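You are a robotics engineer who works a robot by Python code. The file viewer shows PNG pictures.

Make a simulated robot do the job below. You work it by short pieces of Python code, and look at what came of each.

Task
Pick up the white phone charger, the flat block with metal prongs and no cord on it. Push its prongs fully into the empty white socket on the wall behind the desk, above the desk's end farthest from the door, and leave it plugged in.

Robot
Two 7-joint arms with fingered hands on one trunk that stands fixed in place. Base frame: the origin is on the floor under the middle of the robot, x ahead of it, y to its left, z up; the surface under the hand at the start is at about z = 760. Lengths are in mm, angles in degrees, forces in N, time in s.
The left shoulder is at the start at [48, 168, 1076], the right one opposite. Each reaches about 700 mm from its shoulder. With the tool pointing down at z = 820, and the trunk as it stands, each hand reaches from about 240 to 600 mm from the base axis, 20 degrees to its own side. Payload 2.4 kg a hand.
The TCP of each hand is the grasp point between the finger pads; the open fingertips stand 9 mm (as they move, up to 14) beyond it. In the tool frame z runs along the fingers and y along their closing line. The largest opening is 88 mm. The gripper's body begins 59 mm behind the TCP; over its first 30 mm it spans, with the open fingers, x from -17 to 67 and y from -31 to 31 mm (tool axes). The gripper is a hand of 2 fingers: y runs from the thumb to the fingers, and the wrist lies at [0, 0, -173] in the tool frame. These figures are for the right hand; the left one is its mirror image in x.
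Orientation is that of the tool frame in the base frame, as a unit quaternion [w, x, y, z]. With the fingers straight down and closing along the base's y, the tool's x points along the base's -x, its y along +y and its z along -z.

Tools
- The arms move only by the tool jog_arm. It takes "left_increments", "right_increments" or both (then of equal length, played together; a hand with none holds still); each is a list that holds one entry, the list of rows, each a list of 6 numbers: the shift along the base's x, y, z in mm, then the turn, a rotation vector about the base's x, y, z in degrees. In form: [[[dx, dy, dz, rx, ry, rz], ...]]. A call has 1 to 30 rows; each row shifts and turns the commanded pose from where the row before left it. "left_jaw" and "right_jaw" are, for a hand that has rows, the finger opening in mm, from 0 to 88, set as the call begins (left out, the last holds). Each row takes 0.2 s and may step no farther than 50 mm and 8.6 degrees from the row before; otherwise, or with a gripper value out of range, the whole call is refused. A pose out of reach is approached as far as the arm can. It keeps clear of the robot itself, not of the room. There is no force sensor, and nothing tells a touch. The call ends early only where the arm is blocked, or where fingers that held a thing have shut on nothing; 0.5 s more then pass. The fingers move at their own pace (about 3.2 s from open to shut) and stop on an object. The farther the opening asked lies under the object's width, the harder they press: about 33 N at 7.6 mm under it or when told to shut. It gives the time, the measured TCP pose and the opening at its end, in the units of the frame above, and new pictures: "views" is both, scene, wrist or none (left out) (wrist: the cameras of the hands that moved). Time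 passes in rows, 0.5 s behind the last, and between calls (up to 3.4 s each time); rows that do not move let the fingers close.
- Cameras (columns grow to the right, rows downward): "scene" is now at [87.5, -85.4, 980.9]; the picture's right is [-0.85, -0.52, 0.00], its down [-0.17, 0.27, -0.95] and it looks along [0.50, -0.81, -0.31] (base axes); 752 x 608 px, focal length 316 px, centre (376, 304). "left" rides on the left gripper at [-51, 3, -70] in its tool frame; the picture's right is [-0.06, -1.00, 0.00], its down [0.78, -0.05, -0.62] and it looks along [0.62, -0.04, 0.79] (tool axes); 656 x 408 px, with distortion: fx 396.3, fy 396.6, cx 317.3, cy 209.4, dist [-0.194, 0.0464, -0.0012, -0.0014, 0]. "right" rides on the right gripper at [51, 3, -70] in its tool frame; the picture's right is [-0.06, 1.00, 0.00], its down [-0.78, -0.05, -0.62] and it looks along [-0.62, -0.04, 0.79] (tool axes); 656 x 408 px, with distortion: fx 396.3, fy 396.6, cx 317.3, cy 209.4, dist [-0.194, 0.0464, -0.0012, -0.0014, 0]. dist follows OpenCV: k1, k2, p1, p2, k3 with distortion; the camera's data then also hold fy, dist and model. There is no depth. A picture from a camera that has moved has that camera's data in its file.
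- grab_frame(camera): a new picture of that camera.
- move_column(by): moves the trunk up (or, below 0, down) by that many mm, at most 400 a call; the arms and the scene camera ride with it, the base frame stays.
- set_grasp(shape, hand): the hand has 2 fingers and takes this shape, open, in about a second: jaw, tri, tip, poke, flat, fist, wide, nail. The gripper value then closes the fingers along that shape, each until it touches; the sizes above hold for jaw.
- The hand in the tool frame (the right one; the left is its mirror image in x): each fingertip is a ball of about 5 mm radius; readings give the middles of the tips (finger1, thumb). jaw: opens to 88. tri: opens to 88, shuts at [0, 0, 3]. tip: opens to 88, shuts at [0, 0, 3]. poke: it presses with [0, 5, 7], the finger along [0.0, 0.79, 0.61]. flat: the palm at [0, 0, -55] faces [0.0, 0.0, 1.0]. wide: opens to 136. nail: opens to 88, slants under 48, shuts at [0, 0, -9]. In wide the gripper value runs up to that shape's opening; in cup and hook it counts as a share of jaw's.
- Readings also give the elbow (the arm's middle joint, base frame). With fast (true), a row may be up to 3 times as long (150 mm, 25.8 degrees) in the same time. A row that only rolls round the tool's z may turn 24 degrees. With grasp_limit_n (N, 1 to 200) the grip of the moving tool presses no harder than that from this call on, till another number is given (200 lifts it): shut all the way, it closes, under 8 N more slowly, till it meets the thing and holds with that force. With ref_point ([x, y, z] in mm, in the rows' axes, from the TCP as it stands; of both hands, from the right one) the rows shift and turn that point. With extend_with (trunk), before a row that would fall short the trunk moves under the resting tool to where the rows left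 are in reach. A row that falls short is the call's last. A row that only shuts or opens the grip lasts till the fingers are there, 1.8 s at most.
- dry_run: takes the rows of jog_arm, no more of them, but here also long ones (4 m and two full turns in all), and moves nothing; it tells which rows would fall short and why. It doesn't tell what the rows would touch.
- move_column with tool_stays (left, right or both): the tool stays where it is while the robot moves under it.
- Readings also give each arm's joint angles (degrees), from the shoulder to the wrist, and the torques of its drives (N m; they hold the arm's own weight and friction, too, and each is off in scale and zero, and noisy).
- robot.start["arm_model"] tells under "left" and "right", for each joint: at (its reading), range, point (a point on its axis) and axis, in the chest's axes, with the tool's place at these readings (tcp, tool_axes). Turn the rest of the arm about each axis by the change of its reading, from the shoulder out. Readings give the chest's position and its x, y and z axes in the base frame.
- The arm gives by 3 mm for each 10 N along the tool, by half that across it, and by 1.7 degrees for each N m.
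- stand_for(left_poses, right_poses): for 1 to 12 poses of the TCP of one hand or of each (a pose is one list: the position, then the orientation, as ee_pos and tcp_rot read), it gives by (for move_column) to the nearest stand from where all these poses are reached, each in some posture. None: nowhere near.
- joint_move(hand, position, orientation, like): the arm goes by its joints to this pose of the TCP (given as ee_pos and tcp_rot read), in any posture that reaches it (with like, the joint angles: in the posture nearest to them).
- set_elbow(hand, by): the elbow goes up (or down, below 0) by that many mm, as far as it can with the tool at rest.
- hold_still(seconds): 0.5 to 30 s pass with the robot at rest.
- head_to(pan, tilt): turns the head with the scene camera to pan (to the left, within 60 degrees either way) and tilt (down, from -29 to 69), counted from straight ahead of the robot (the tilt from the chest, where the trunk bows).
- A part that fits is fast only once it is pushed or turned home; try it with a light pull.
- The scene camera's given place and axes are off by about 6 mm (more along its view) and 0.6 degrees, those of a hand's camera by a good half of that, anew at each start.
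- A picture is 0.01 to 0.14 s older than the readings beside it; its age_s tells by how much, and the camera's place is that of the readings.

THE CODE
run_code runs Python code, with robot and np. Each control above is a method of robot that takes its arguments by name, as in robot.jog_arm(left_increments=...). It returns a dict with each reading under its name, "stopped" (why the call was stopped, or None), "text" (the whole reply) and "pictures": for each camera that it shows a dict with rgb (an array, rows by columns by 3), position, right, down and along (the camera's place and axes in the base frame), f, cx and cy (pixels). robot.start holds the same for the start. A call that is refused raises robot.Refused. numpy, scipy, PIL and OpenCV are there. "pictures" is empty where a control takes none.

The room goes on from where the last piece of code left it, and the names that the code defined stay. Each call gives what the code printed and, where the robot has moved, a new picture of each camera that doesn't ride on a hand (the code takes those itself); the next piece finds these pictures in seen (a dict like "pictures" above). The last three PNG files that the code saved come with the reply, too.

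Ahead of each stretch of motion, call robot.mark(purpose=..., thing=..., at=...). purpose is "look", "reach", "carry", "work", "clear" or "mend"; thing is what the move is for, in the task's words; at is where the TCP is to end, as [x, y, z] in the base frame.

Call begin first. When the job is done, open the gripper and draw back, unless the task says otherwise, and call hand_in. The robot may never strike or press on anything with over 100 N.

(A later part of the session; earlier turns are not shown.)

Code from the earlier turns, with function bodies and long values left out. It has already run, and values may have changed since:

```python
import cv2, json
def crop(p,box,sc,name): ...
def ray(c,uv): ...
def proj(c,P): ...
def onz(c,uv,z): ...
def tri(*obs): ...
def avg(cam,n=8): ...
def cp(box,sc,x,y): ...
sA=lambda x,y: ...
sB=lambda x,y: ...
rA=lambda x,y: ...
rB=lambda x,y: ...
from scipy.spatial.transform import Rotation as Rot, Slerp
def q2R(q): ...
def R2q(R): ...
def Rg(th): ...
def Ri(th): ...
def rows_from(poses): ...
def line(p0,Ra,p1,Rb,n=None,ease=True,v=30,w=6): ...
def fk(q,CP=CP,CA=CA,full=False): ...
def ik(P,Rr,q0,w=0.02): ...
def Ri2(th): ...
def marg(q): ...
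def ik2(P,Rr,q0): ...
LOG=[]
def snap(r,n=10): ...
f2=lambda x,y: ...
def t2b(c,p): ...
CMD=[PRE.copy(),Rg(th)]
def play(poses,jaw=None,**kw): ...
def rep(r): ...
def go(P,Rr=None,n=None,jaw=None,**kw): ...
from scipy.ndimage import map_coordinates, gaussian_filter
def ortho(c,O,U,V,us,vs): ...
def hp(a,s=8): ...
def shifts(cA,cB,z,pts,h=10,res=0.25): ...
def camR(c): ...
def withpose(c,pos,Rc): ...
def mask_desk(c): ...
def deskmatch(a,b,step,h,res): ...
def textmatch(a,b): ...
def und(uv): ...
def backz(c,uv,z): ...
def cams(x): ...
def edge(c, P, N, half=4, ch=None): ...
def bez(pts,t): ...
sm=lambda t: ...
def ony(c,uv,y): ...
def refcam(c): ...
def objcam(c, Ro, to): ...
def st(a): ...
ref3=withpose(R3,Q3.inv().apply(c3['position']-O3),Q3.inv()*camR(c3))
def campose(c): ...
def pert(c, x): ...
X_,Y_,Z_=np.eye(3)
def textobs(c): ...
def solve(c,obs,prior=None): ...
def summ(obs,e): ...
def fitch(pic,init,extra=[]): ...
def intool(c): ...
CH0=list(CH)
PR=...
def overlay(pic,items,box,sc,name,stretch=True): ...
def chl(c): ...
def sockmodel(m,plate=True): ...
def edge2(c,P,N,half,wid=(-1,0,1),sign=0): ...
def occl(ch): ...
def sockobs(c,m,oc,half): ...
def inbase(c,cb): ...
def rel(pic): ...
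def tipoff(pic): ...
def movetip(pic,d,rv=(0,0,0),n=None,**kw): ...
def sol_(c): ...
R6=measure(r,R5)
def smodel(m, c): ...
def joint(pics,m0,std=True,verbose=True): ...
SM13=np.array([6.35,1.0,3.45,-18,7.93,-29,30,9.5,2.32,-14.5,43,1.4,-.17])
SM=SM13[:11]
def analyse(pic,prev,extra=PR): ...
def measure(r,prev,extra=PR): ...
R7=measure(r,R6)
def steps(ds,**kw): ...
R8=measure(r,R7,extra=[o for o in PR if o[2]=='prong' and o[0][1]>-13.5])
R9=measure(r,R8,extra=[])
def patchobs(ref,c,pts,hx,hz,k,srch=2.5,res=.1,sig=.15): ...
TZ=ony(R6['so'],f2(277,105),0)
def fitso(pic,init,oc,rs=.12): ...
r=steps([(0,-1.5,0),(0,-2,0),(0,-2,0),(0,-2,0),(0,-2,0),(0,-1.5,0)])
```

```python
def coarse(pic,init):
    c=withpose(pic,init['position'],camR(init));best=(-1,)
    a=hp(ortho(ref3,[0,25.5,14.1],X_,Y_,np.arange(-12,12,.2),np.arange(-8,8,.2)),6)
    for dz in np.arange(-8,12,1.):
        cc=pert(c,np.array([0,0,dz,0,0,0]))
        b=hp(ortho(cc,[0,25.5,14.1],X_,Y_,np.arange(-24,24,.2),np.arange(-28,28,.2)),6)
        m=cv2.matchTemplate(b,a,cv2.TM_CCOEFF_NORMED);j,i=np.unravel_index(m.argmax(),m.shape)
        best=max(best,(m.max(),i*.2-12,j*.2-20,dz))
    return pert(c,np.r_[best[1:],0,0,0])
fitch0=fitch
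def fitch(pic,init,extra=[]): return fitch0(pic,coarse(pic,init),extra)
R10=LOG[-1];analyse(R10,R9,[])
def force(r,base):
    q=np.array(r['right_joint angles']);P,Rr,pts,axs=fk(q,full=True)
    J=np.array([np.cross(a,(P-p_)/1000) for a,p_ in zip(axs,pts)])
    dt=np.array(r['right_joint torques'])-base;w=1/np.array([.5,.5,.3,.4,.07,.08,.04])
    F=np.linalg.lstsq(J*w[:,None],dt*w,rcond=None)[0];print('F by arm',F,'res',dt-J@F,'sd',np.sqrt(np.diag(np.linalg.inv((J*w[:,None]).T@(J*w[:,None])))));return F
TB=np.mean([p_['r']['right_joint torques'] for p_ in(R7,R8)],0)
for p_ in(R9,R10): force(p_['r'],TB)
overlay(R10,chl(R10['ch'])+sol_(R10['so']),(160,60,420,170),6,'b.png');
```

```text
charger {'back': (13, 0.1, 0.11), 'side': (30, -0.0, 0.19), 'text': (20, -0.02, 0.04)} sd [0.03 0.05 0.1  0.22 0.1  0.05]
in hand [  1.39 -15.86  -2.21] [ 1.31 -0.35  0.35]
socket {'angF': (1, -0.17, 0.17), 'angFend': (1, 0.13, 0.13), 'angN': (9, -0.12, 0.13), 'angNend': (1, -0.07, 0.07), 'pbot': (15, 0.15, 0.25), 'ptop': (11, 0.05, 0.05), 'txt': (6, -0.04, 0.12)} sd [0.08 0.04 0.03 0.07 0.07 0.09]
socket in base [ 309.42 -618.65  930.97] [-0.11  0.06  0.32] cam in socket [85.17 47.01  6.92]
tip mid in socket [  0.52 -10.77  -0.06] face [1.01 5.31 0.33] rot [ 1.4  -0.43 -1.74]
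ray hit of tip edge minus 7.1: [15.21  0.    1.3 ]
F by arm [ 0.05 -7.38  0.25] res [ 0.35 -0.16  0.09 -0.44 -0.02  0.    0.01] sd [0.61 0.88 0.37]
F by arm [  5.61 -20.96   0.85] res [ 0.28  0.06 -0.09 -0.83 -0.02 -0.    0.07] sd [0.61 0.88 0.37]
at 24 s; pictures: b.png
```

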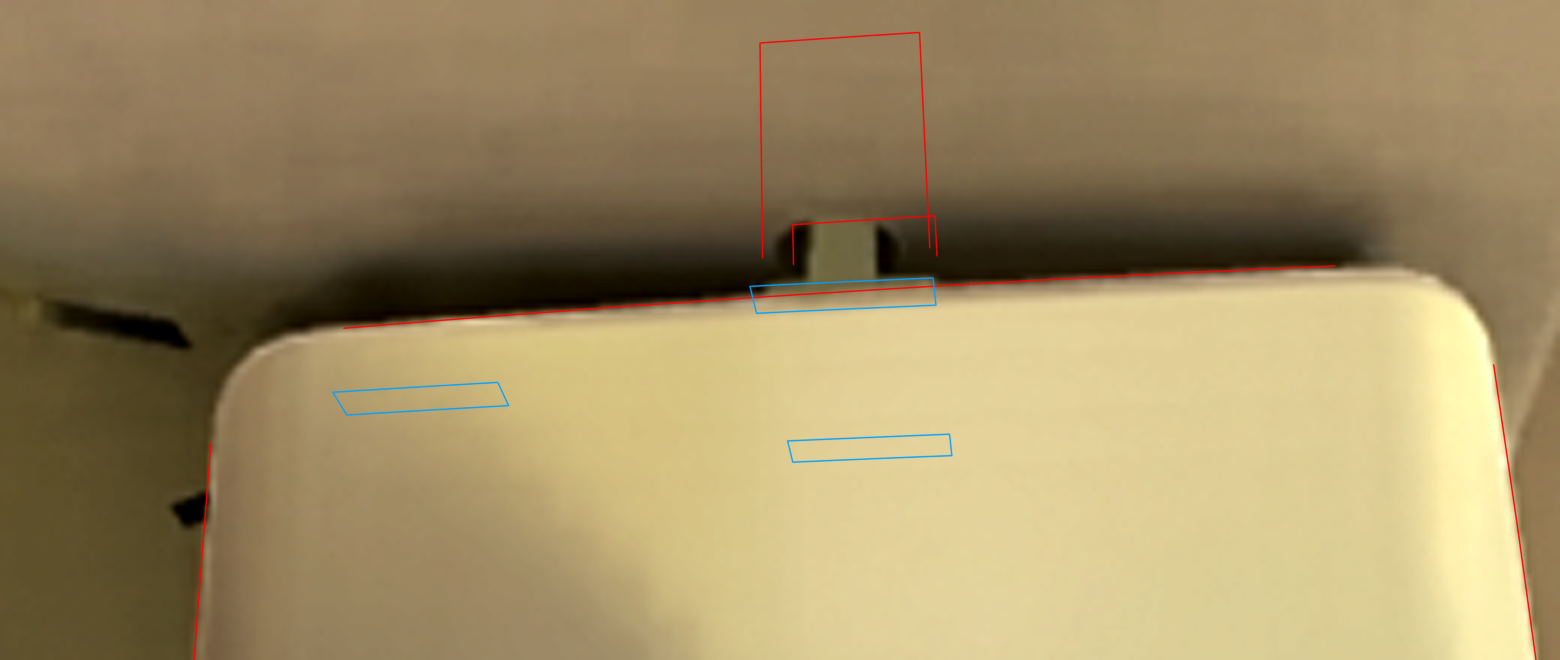

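```python
r=steps([(-.6,0,-.3),(-.6,0,-.3),(-.6,-.3,-.2),(-.6,-.7,-.2)])
R11=measure(r,R10,extra=[]);force(r,TB)
overlay(R11,chl(R11['ch'])+sol_(R11['so']),(160,60,420,170),6,'b.png');
```

```text
t 24.4 stopped None pos [311.2, -597.5, 931.9] err [2.14 8.36 0.94] [-0.03  0.31 -0.14] open 39.4 [[0.5, 23.5, 1.3], [0.4, -26.8, -1.6]]
   q [42.7, 30.9, 21.5, 57.0, -79.5, -91.3, 77.4] tau [7.56, 10.93, 2.92, 3.02, 0.31, 2.03, -0.04] elbow [202.7, -313.8, 908.5] chest [30.9, 2.1, 1078.4]
diff 13.713270165789893
readings [ 311.2 -597.5  931.9] [ 313.15 -597.06  931.7 ] [-0.02  0.08  0.12]
charger {'back': (13, 0.11, 0.11), 'side': (30, -0.01, 0.1), 'text': (20, -0.02, 0.05)} sd [0.03 0.05 0.09 0.19 0.09 0.05]
in hand [  1.02 -15.3   -1.74] [ 0.75 -0.2  -0.44]
socket {'angF': (1, -0.11, 0.11), 'angFend': (1, 0.08, 0.08), 'angN': (10, -0.07, 0.07), 'angNend': (2, 0.18, 0.36), 'pbot': (15, 0.11, 0.21), 'ptop': (11, -0.0, 0.1), 'txt': (6, 0.01, 0.14)} sd [0.08 0.04 0.03 0.07 0.08 0.08]
socket in base [ 309.49 -617.71  930.54] [-0.05  0.03  0.26] cam in socket [84.54 46.53  6.08]
tip mid in socket [  0.68 -10.96  -0.09] face [0.97 5.14 0.03] rot [ 0.42 -0.27 -1.03]
ray hit of tip edge minus 7.1: [15.45  0.    1.13]
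F by arm [  0.29 -18.9   -0.92] res [-0.67 -0.47  0.18 -0.09 -0.04  0.03 -0.06] sd [0.61 0.88 0.37]
at 24 s; pictures: scene, a.png, b.png
```

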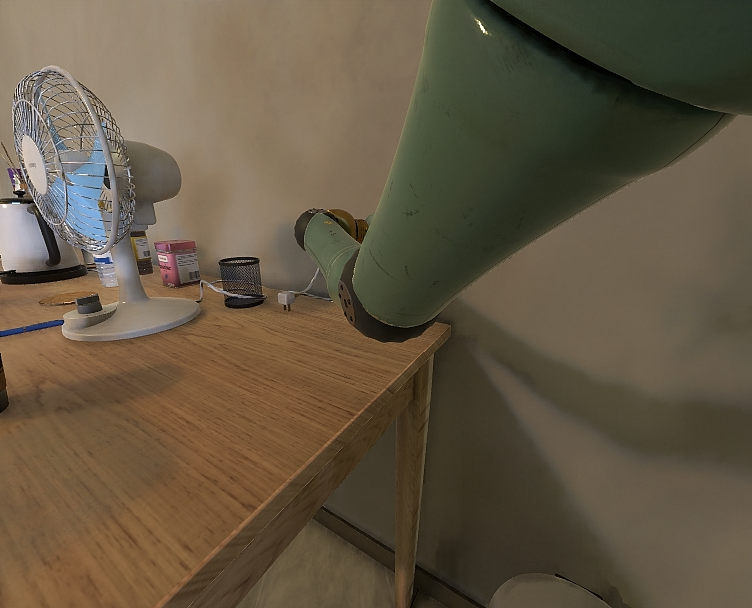

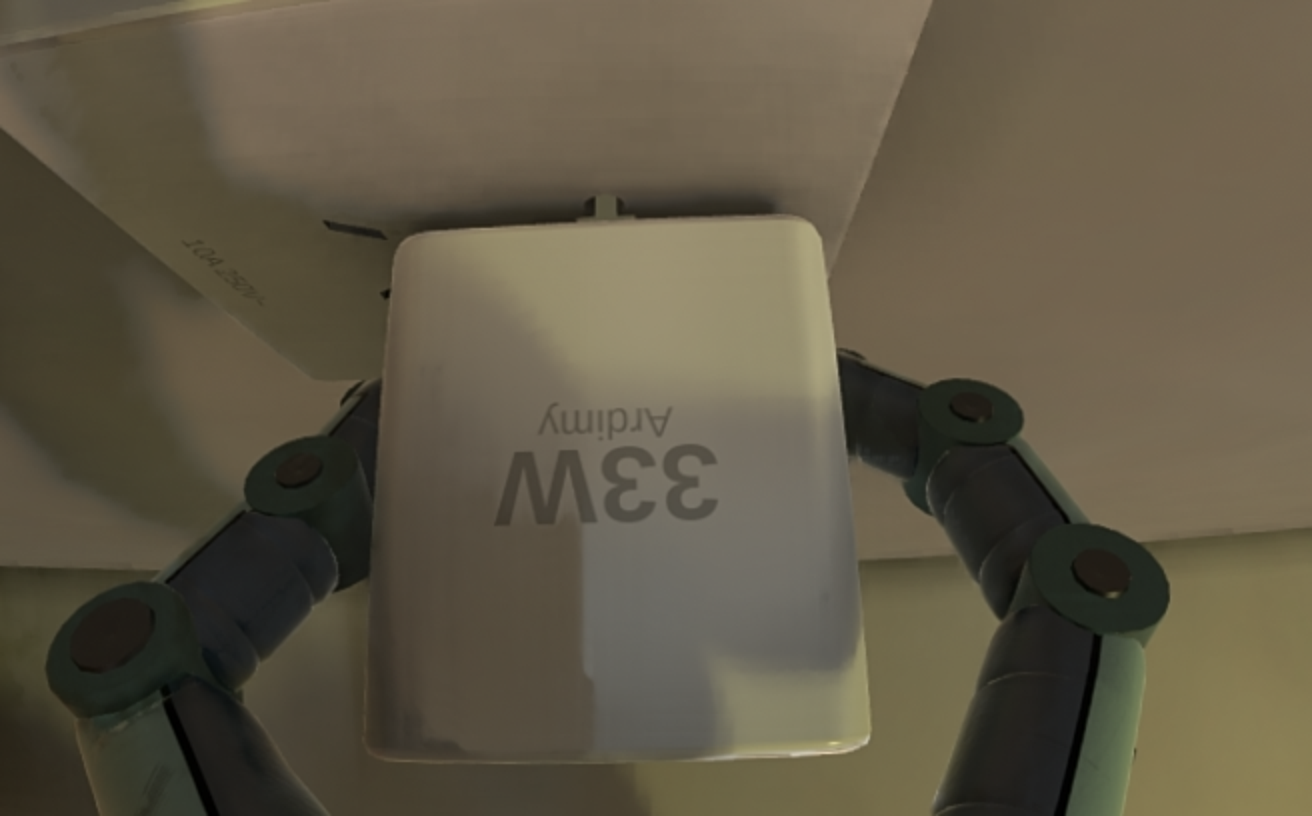

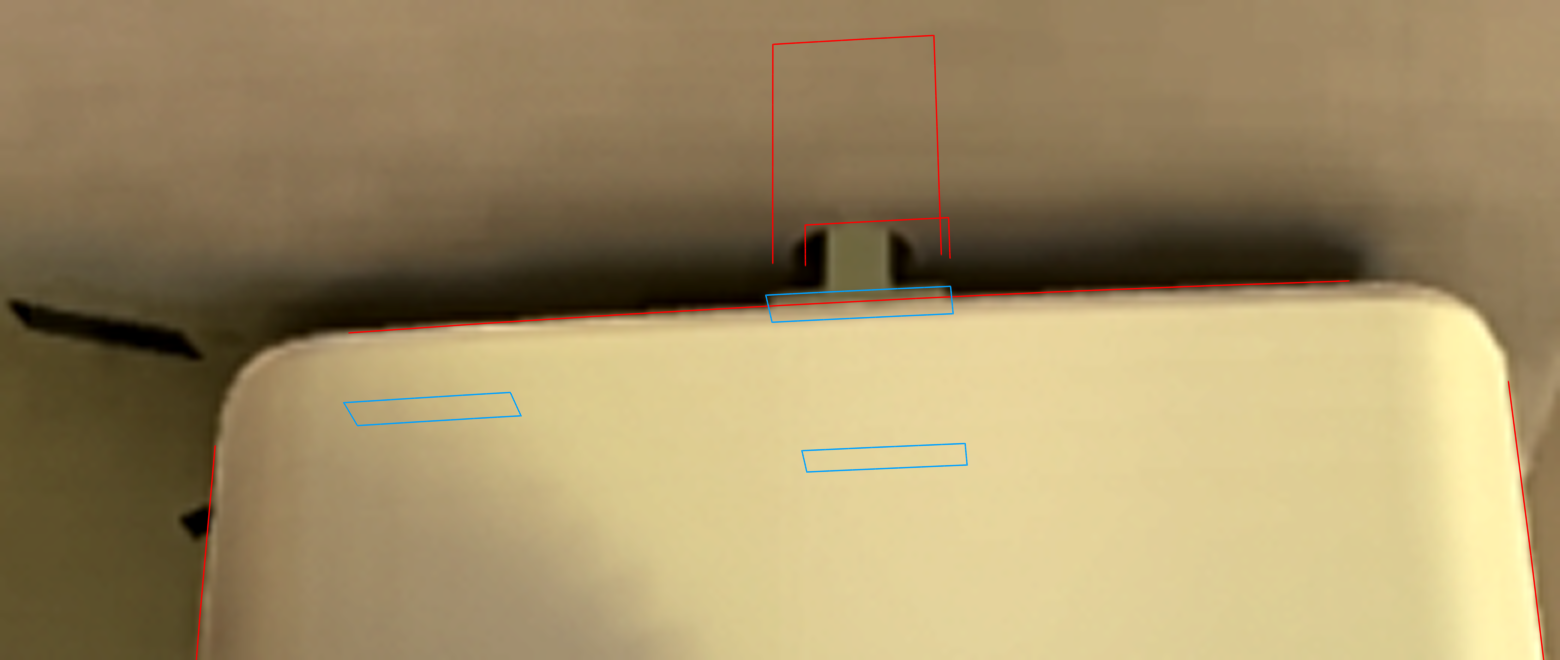

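```python
robot.mark(purpose='reach',thing='back of the white phone charger',at=[310,-548,931])
r=steps([(.7,2.8,0),(.7,3,.1),(.6,2.6,.1)])
r=steps([(0,0,0)],jaw=60)
R12=measure(r,R11,extra=[]);force(r,TB)
overlay(R12,chl(R12['ch'])+sol_(R12['so']),(160,60,420,170),6,'b.png');
```

```text
t 25.3 stopped None pos [310.9, -596.6, 932.3] err [-0.16  0.86  1.14] [ 0.02 -0.05  0.06] open 39.2 [[0.5, 23.5, 1.3], [-0.1, -26.4, 0.5]]
   q [41.9, 30.3, 21.7, 59.0, -79.6, -91.9, 76.7] tau [7.36, 5.56, 1.57, 2.47, 0.28, -0.19, -0.03] elbow [199.7, -311.9, 905.1] chest [32.0, -1.5, 1078.6]
t 26.7 stopped None pos [312.4, -597.1, 930.2] err [ 1.34  0.36 -0.96] [0.3  0.03 0.04] open 61.6 [[0.2, 36.0, 3.7], [-0.8, -36.2, 2.9]]
   q [41.9, 30.3, 21.7, 59.1, -79.4, -91.9, 76.5] tau [8.65, 5.95, 0.59, 3.77, -0.15, 0.06, 0.01] elbow [199.7, -311.9, 905.1] chest [32.0, -1.9, 1078.5]
diff 8.029424218874542
readings [ 312.4 -597.1  930.2] [ 311.49 -598.1   930.26] [-0.09  0.07 -0.02]
charger {'back': (13, -0.01, 0.1), 'side': (30, 0.0, 0.1), 'text': (20, -0.01, 0.06)} sd [0.03 0.04 0.09 0.17 0.09 0.05]
in hand [ -0.03 -16.64  -1.31] [-0.36  0.17 -1.8 ]
socket {'angF': (1, -0.07, 0.07), 'angN': (10, -0.12, 0.13), 'angNend': (2, 0.03, 0.7), 'pbot': (16, 0.04, 0.2), 'ptop': (11, 0.04, 0.1), 'txt': (6, -0.01, 0.04)} sd [0.08 0.05 0.03 0.07 0.08 0.08]
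socket in base [ 310.07 -619.36  930.14] [-0.04  0.07  0.34] cam in socket [83.71 47.88  5.52]
tip mid in socket [  0.65 -10.99  -0.02] face [ 0.62  5.11 -0.2 ] rot [-0.66 -0.23  0.11]
ray hit of tip edge minus 7.1: [14.81  0.    1.04]
F by arm [ 0.38  1.44 -0.26] res [ 0.23 -0.17  0.11 -0.15 -0.01  0.   -0.01] sd [0.61 0.88 0.37]
at 27 s; pictures: scene, a.png, b.png
```

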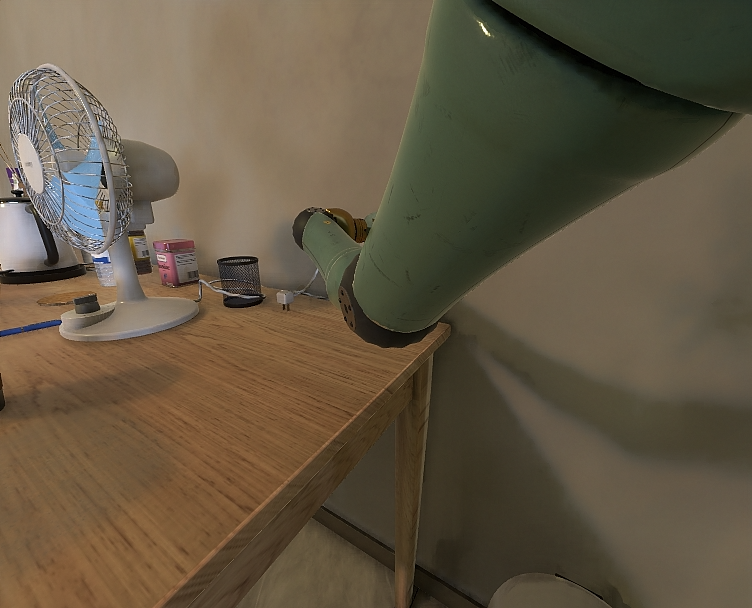

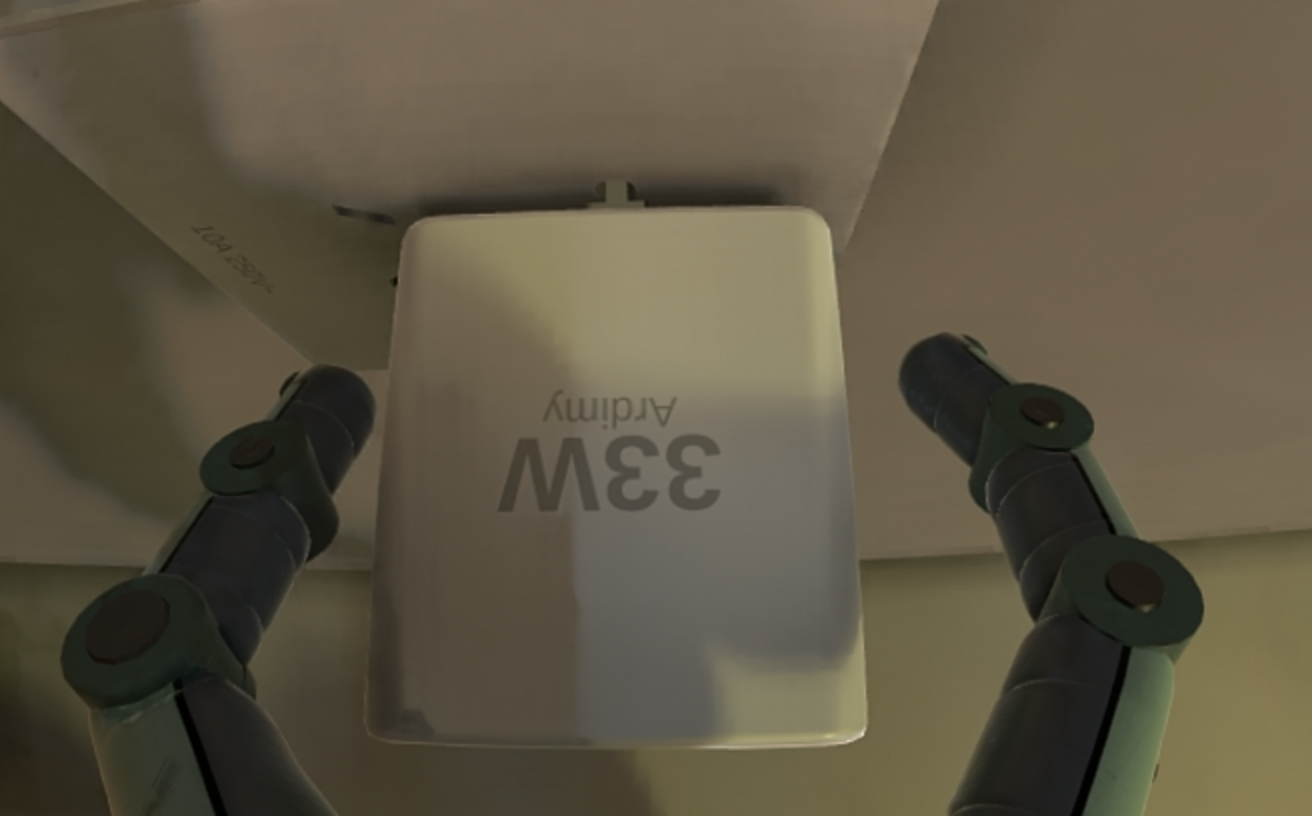

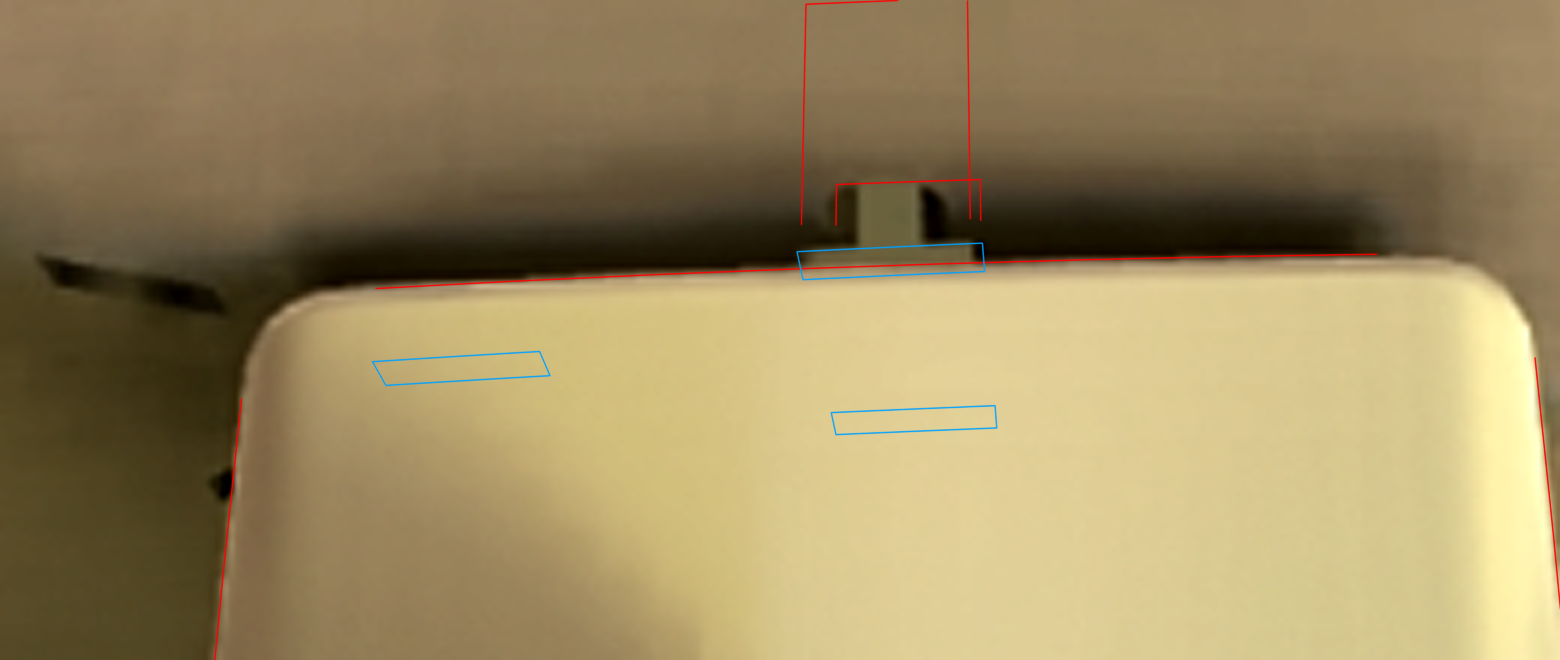

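```python
Rp=Rot.from_euler('z',23,degrees=True)*CMD[1];print(Rp.as_matrix()[:,2])
Pp=np.array([309.8,-548,929.6])
poses=line(CMD[0],CMD[1],Pp,Rp,n=8)
d=robot.dry_run(right_increments=[rows_from(poses+[(Pp+[0,-35,0],Rp)])]);print(d['text'])
if 'every row' in d['text']:
    r=play(poses)
    r=steps([(0,0,0)],jaw=0)
    R13=snap(r);R13['C']=(CMD[0].copy(),CMD[1]);R13['ref']=refcam(R13);crop(R13,(0,0,656,408),2,'a.png')
    def pred(pic,prev):
        t_,R_=inbase(prev['ch'],prev['ref']);return dict(ch=withpose(pic,R_.inv().apply(pic['ref']['position']-t_),R_.inv()*camR(pic['ref'])))
    analyse(R13,pred(R13,R12),[])
    overlay(R13,chl(R13['ch'])+sol_(R13['so']),(130,0,460,260),4,'b.png');
```

```text
[-0.21 -0.98 -0.02]
every row is in reach
right fingertips at the last pose, as now bent (base frame): [[309.0, -588.0, 966.0], [309.0, -586.0, 894.0]]
t 28.6 stopped None pos [310.3, -547.5, 929.6] err [0.5 0.5 0. ] [ 0.02 -0.15  0.16] open 61.7 [[0.2, 36.0, 3.7], [-0.8, -36.2, 2.9]]
   q [19.6, 22.8, 24.1, 96.4, -68.1, -81.5, 62.3] tau [5.68, 5.3, 1.54, 3.79, -0.1, 0.2, -0.03] elbow [124.1, -284.7, 844.7] chest [31.6, -1.6, 1078.6]
t 31.5 stopped None pos [310.3, -547.7, 929.6] err [0.5 0.3 0. ] [-0.06 -0.06  0.08] open 0.0 [[0.3, 2.5, 3.9], [-0.7, -4.3, 2.9]]
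   q [19.6, 22.8, 24.1, 96.3, -68.1, -81.5, 62.3] tau [5.84, 5.79, 1.23, 3.6, -0.14, 0.11, 0.02] elbow [124.1, -284.7, 844.7] chest [31.6, -1.6, 1078.6]
diff 8.889431890642436
readings [ 310.3 -547.7  929.6] [ 309.74 -547.01  929.63] [ 0.04 -0.04  0.08]
Traceback (most recent call last):
  File "code18", line 34, in fitch
    c,_,_=solve(c,textobs(c),lambda cc:(camR(cc)*camR(init).inv()).as_rotvec(degrees=True)/np.array([.2,.2,2]))
          ~~~~~^^^^^^^^^^^^^^^^^^^^^^^^^^^^^^^^^^^^^^^^^^^^^^^^^^^^^^^^^^^^^^^^^^^^^^^^^^^^^^^^^^^^^^^^^^^^^^^^
  File "code18", line 28, in solve
    so=least_squares(f,np.zeros(6),loss='soft_l1');so=least_squares(f,so.x,loss='cauchy',f_scale=1.5)
  File "code18", line 26, in f
    cc=pert(c,x);e=((proj(cc,P)-U)*N).sum(1)/S
                     ~~~~^^^^^^
  File "code2", line 13, in proj
    P=np.atleast_2d(np.array(P,float))-c['position']
      ~~~~~~~~~~~~~~~~~~~~~~~~~~~~~~~~^~~~~~~~~~~~~~
ValueError: operands could not be broadcast together with shapes (1,0) (3,)
at 31 s; pictures: scene, a.png
```

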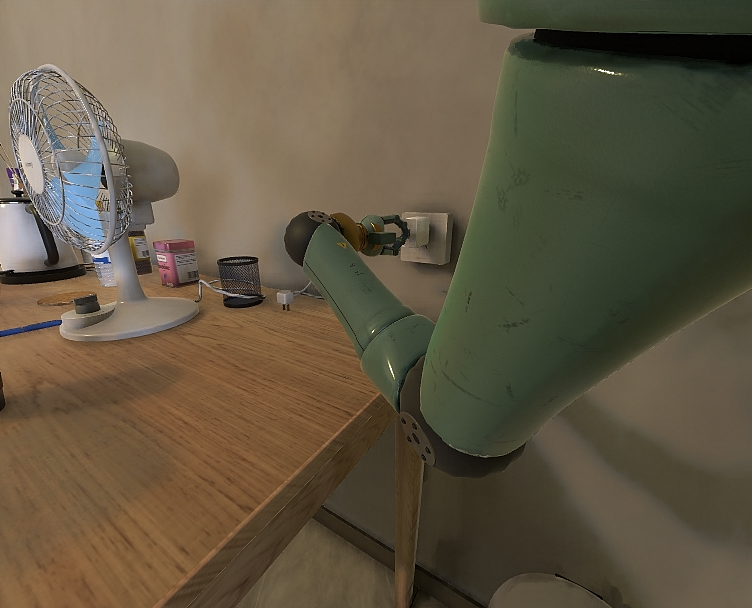

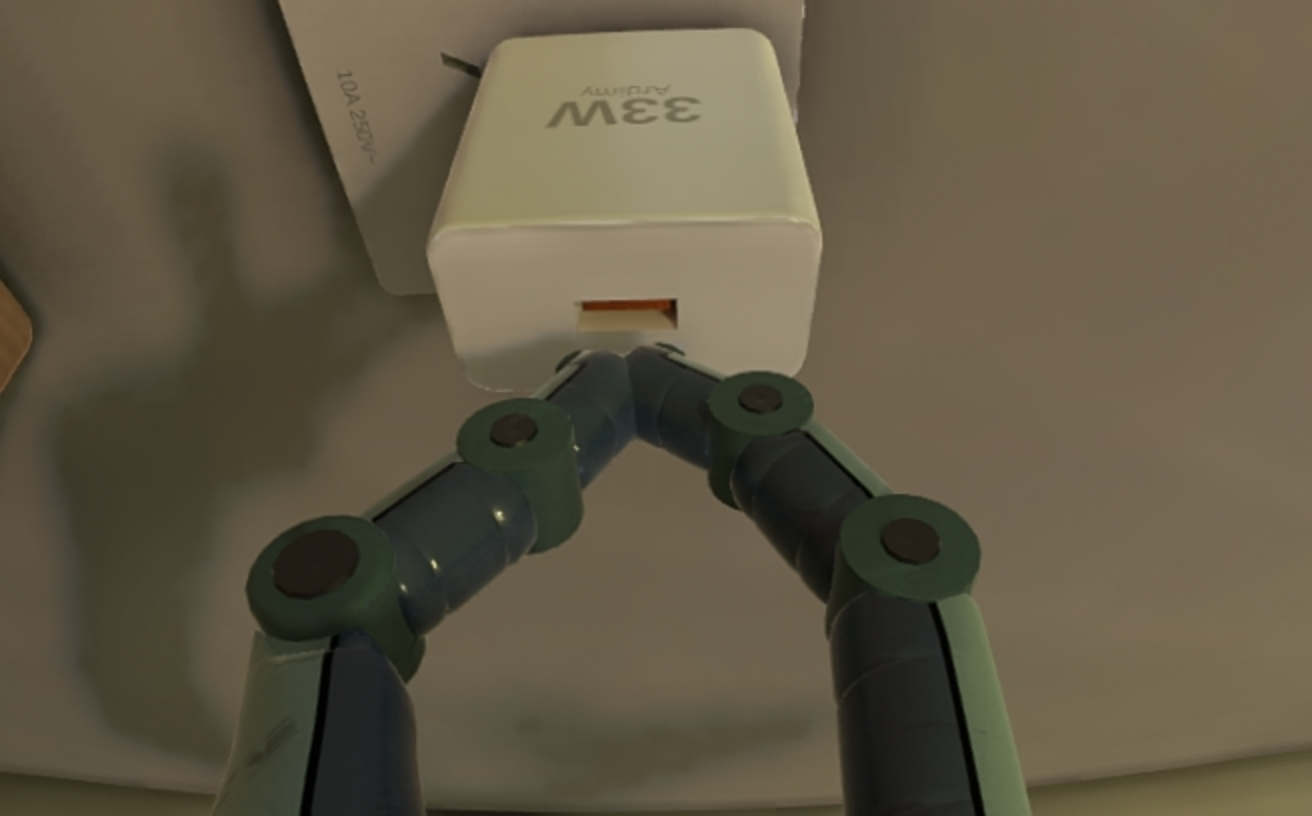

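```python
fitch=fitch0
pr_=pred(R13,R12)
def textobs(c,ref=None):
    out=[];ref=ref or REFT
    for x_,y in [(x_,y) for x_ in(-7.5,-2.5,2.5,7.5) for y in(26.5,)]+[(-3.5,22),(3.5,22)]:
        h=3;hy=4.5;res=.1;sr=4
        A=ortho(ref,[x_,y,14.1],X_,Y_,np.arange(-h-2,h+2-.01,res),np.arange(-hy-2,hy+2-.01,res))
        if ref is ref3: A=gaussian_filter(A.astype(float),(4,1,0))
        a=hp(A,10)[20:-20,20:-20]
        b=hp(ortho(c,[x_,y,14.1],X_,Y_,np.arange(-h-sr,h+sr-.01,res),np.arange(-hy-sr,hy+sr-.01,res)),10)
        m=cv2.matchTemplate(b,np.ascontiguousarray(a),cv2.TM_CCOEFF_NORMED);j,i=np.unravel_index(m.argmax(),m.shape)
        if m.max()<.65 or min(i,j)<1 or j>=m.shape[0]-1 or i>=m.shape[1]-1: continue
        di=.5*(m[j,i-1]-m[j,i+1])/(m[j,i-1]-2*m[j,i]+m[j,i+1]);dj=.5*(m[j-1,i]-m[j+1,i])/(m[j-1,i]-2*m[j,i]+m[j+1,i])
        uv=proj(c,[x_+(i+di)*res-sr,y+(j+dj)*res-sr,14.1])[0]
        out+=[([x_,y,14.1],uv,np.array([1.,0]),.15,'text'),([x_,y,14.1],uv,np.array([0,1.]),.15,'text')]
    return out
REFT=ref3
CH=[o for o in CH0 if o[2]!='back']
try:
    analyse(R13,pr_,[])
except Exception as e: print('fail',e);R13['ch']=pr_['ch']
c=R13['ch']
print('port corners',[ony(c,f2(*uv),51.2) for uv in[(576,301),(678,298),(678,328),(577,332)]],'far edge',ony(c,f2(510,390),51))
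t_,R_=intool(c);print('tips in charger frame',R_.inv().apply(np.array(r['right_fingertips'])-t_))
print('seen tips mid',ony(c,f2(631,395),51.2+11))
overlay(R13,chl(c)+(sol_(R13['so']) if 'so' in R13 else []),(130,0,460,260),4,'b.png');
S13=avg('scene',4);crop(S13,(370,195,470,280),10,'c.png')
```

```text
charger {'front': (13, 0.2, 0.2), 'side': (30, -0.04, 0.11), 'text': (12, 0.02, 0.03)} sd [0.05 0.09 0.06 0.1  0.1  0.09]
in hand [ -1.89 -59.93 -26.47] [23.7  -0.14 -1.74]
socket {'angN': (10, -0.01, 0.08), 'angNend': (1, 0.04, 0.04), 'pbot': (15, -0.05, 0.05), 'pfar': (3, -0.27, 0.27), 'ptop': (5, 0.24, 0.29), 'txt': (6, 0.37, 0.43)} sd [0.09 0.15 0.05 0.11 0.08 0.14]
socket in base [ 308.96 -618.58  930.78] [-0.12 -0.    0.19] cam in socket [ 66.04 127.5    4.42]
tip mid in socket [  0.14 -10.41  -0.13] face [ 0.34  5.69 -0.31] rot [-0.63 -0.59 -0.71]
ray hit of tip edge minus 7.1: [4.62 0.   0.29]
port corners [array([ 5.83, 51.2 ,  2.44]), array([-6.28, 51.2 ,  2.45]), array([-6.22, 51.2 , -2.39]), array([ 6.24, 51.2 , -2.6 ])] far edge [ 16.44  51.   -13.04]
tips in charger frame [[-2.4  61.59 -0.32]
 [ 4.36 62.96 -1.16]]
seen tips mid [-0.66 62.2  -2.28]
diff 0.8342286067562523
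at 31 s; pictures: b.png, c.png
```

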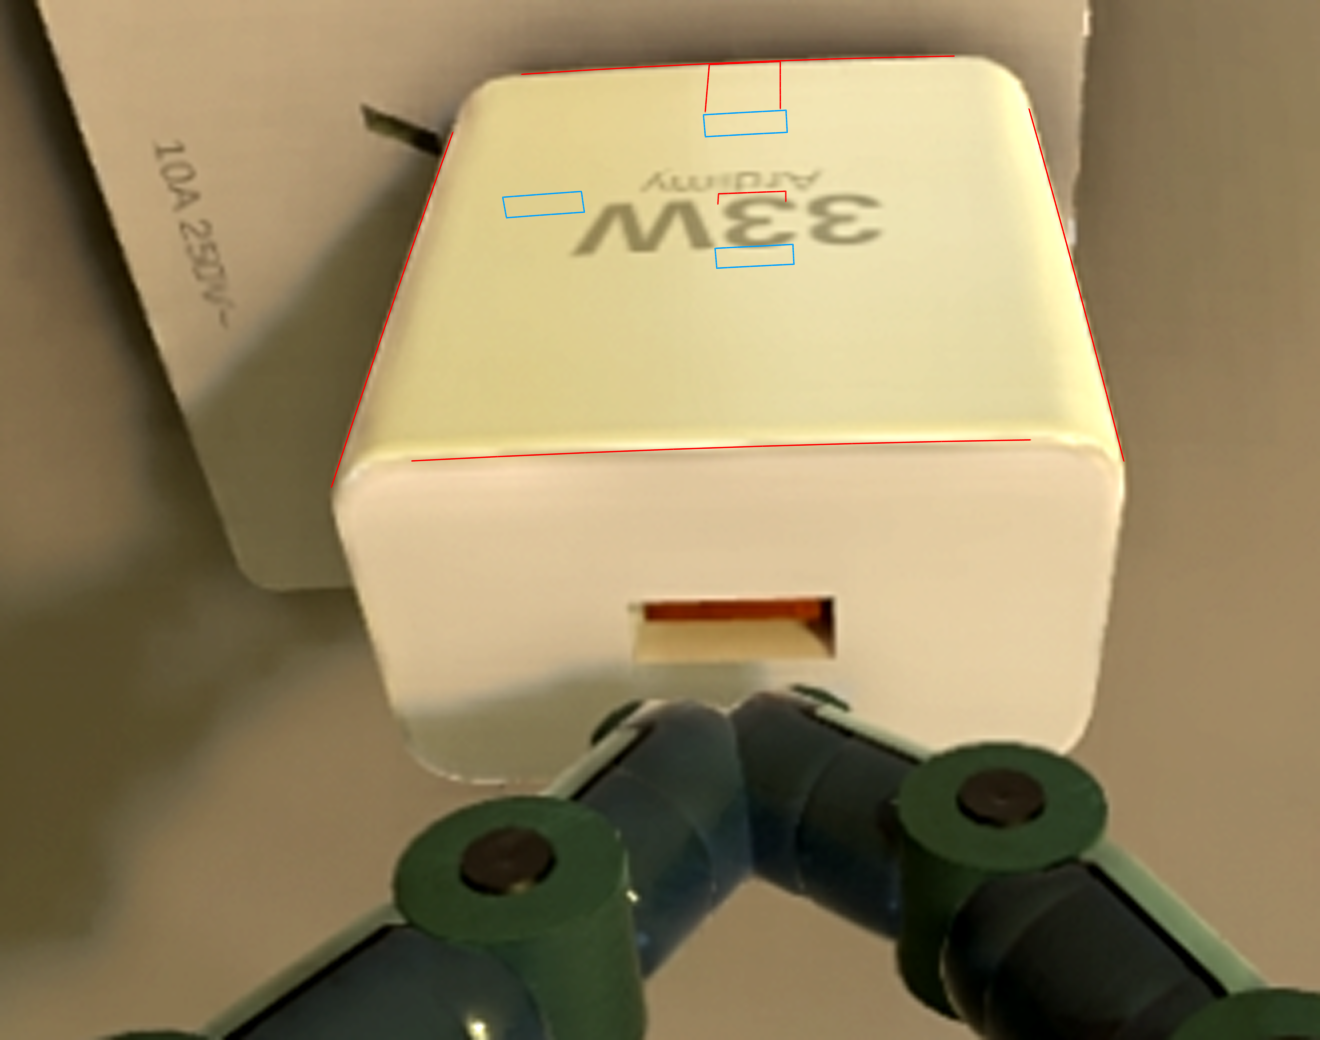

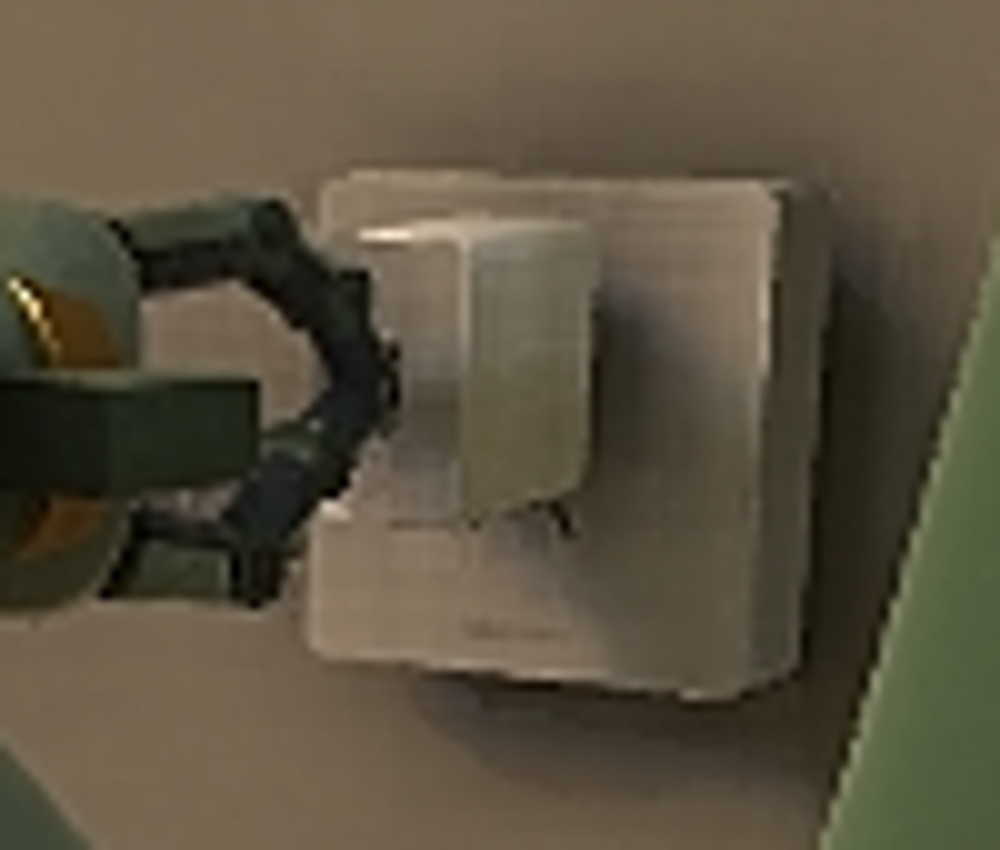

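```python
robot.mark(purpose='work',thing='white phone charger, pressed home in the socket',at=[310,-561,929.6])
TB2=np.array([5.76,5.55,1.38,3.7,-.12,.15,0])
REFT=R13['ch'];R7s=R7['so'];R7['so']=R13['so']
r=steps([(.4,-2.5,0),(.4,-2.5,0),(0,-2,0)]+[(-.25,-2,0)]*7+[(-.1,-1,0)])
force(r,TB2)
R14=snap(r);R14['C']=(CMD[0].copy(),CMD[1]);R14['ref']=refcam(R14);crop(R14,(0,0,656,408),2,'a.png')
def slide_init(pic,prev):
    best=None
    for dy in(0,-2.5,-5):
        c=pert(pred(pic,prev)['ch'],np.array([0,dy,0,0,0,0.]));o=textobs(c)
        e=np.mean([abs((proj(c,a[0])[0]-a[1])@a[2]) for a in o]) if o else 99
        if best is None or (-len(o),e)<best[0]: best=((-len(o),e),c)
    return dict(ch=best[1])
analyse(R14,slide_init(R14,R13),[])
overlay(R14,chl(R14['ch'])+sol_(R14['so']),(130,0,460,260),4,'b.png');
```

```text
t 34.2 stopped None pos [310.0, -562.5, 930.1] err [1.25 7.5  0.5 ] [-0.06 -0.06  0.08] open 5.5 [[0.3, 2.5, 0.4], [-0.5, -1.6, -1.3]]
   q [20.2, 25.5, 24.6, 92.8, -66.0, -80.3, 63.8] tau [6.2, 10.99, 5.55, 1.09, 0.17, 1.09, 0.08] elbow [128.7, -292.9, 851.7] chest [31.1, 2.0, 1076.6]
F by arm [  0.88 -23.86   0.46] res [ 0.19  0.51 -0.27 -0.59 -0.01 -0.02  0.08] sd [0.42 1.1  0.38]
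diff 0.8655834030766778
readings [ 310.  -562.5  930.1] [ 310.95 -560.93  929.69] [-0.09 -0.    0.  ]
charger {'front': (13, 0.2, 0.2), 'side': (30, 0.0, 0.1), 'text': (12, 0.01, 0.01)} sd [0.05 0.08 0.06 0.1  0.09 0.08]
in hand [ -1.51 -50.44 -23.05] [23.47  0.1  -0.93]
socket {'angN': (10, 0.01, 0.09), 'angNend': (1, 0.23, 0.23), 'pbot': (17, -0.01, 0.05), 'pfar': (3, -0.2, 0.2), 'ptop': (6, 0.08, 0.18), 'txt': (6, 0.02, 0.03)} sd [0.08 0.12 0.04 0.13 0.08 0.14]
socket in base [ 308.88 -618.3   930.68] [-0.04  0.05  0.13] cam in socket [ 66.45 112.89   4.59]
tip mid in socket [  0.1  -14.97  -0.08] face [ 0.23  1.12 -0.09] rot [-0.05 -0.24 -0.45]
ray hit of tip edge minus 7.1: [7.06 0.   0.5 ]
at 34 s; pictures: scene, a.png, b.png
```

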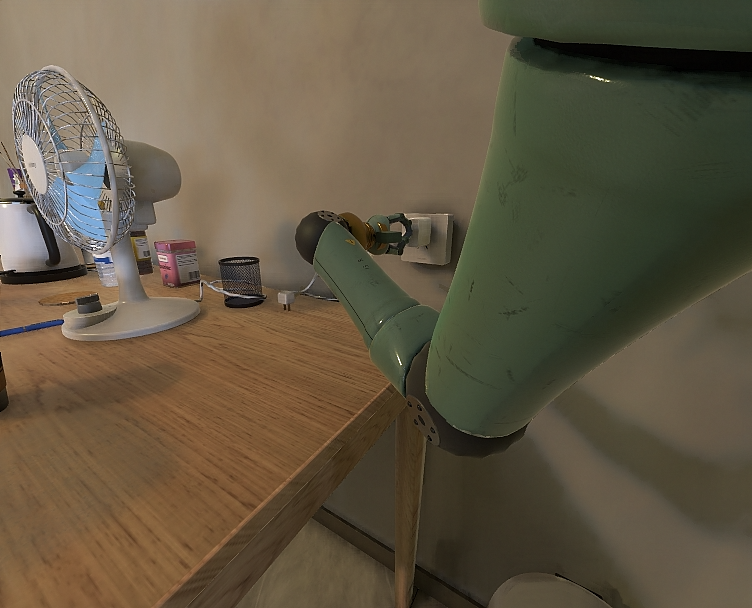

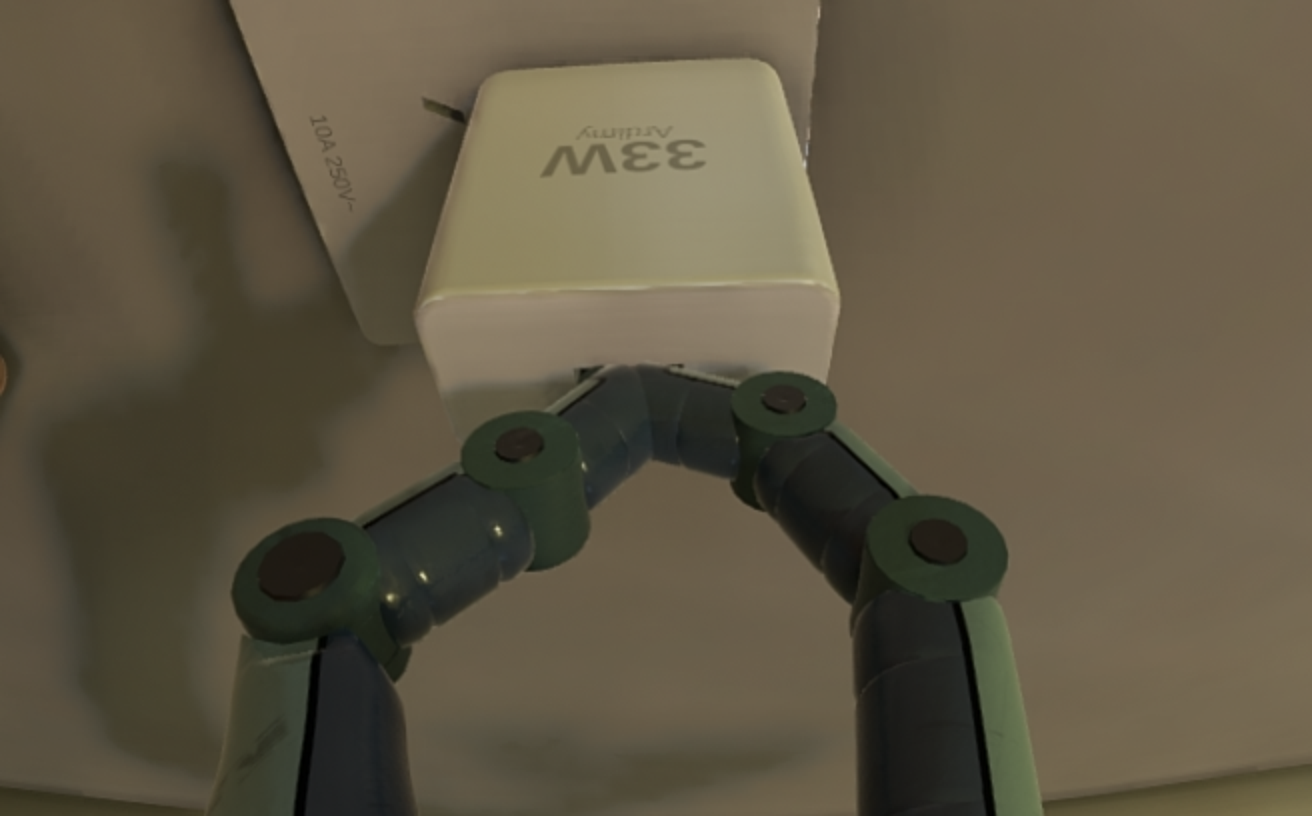

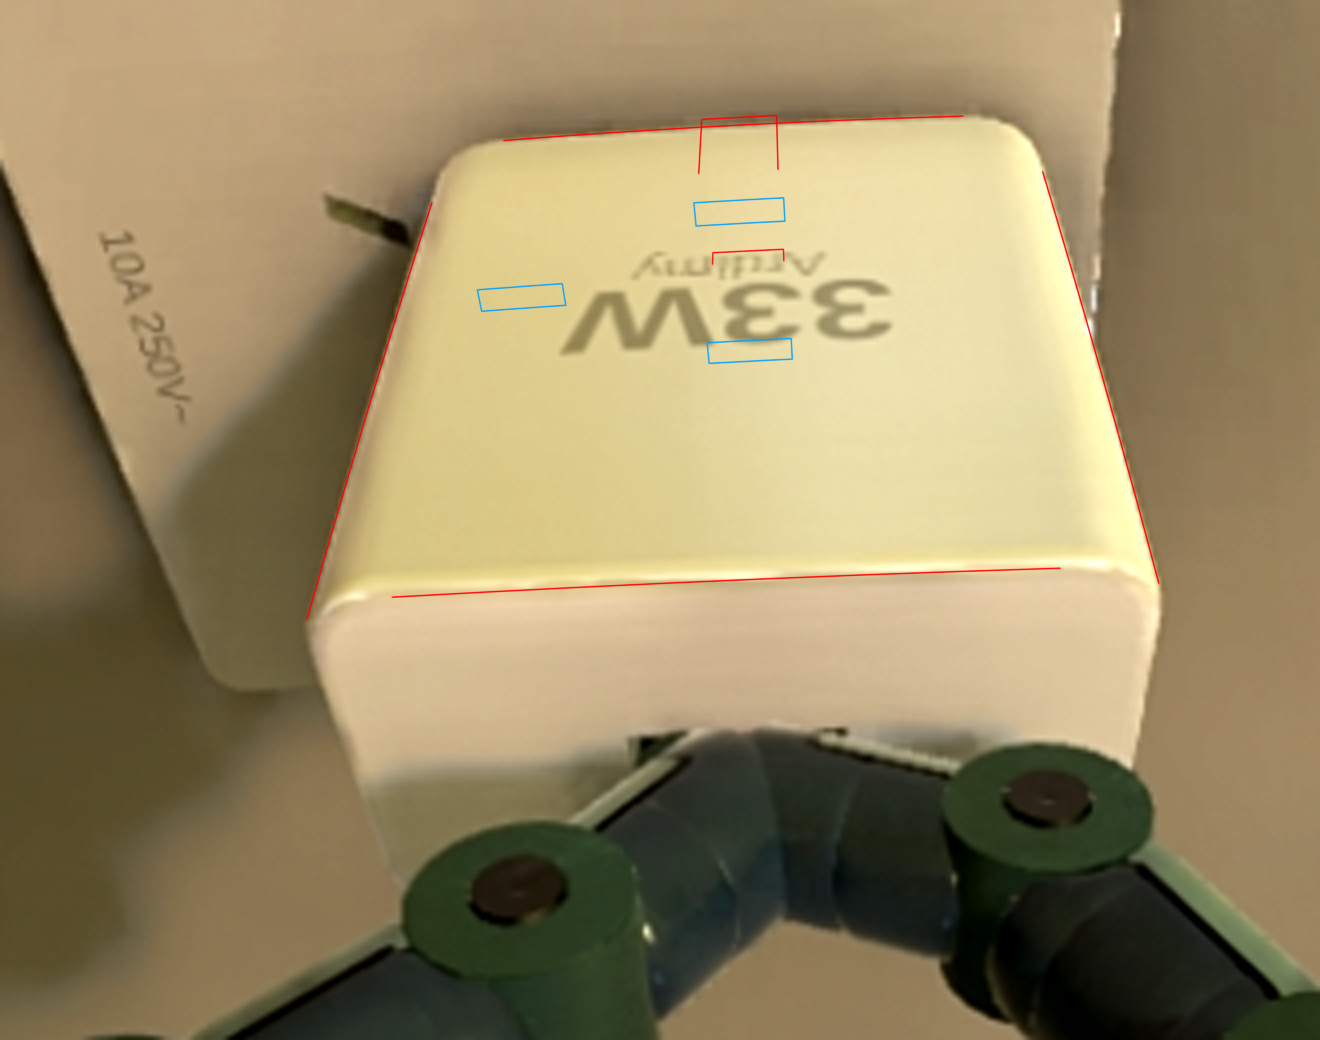

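```python
r=steps([(-.3,-2,0),(-.3,-2,0),(-.2,-2,0)])
force(r,TB2)
R15=snap(r);R15['C']=(CMD[0].copy(),CMD[1]);R15['ref']=refcam(R15);crop(R15,(0,0,656,408),2,'a.png')
analyse(R15,slide_init(R15,R14),[])
overlay(R15,chl(R15['ch'])+sol_(R15['so']),(130,0,460,260),4,'b.png');
```

```text
t 35.3 stopped None pos [310.1, -564.4, 930.5] err [ 2.15 11.6   0.9 ] [-0.06 -0.06  0.08] open 8.0 [[-0.2, 3.5, -1.4], [-0.4, -1.2, -1.6]]
   q [20.2, 25.7, 24.9, 92.4, -65.6, -79.9, 63.9] tau [6.92, 14.27, 8.04, 0.31, -0.02, 1.61, 0.09] elbow [128.5, -296.6, 849.0] chest [32.3, 4.4, 1077.3]
F by arm [  0.64 -36.23   2.4 ] res [ 0.45  0.48 -0.3  -0.8  -0.02 -0.03  0.09] sd [0.42 1.1  0.38]
diff 8.45842923043201
readings [ 310.1 -564.4  930.5] [ 310.53 -563.2   928.34] [0.03 0.06 0.08]
charger {'front': (13, 0.2, 0.2), 'side': (30, 0.0, 0.15), 'text': (12, 0.01, 0.02)} sd [0.05 0.08 0.06 0.1  0.09 0.08]
in hand [ -1.55 -49.44 -22.39] [23.47  0.07 -0.96]
socket {'angN': (10, 0.03, 0.1), 'angNend': (1, -0.06, 0.06), 'pbot': (17, -0.05, 0.06), 'pfar': (4, -0.16, 0.63), 'ptop': (6, 0.08, 0.21), 'txt': (6, -0.01, 0.02)} sd [0.08 0.13 0.04 0.14 0.08 0.12]
socket in base [ 308.97 -619.26  930.17] [-0.01  0.06  0.19] cam in socket [ 66.27 111.74   4.6 ]
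tip mid in socket [  0.1  -14.92  -0.04] face [ 0.23  1.18 -0.05] rot [-0.04 -0.25 -0.47]
ray hit of tip edge minus 7.1: [7.09 0.   0.53]
at 35 s; pictures: scene, a.png, b.png
```

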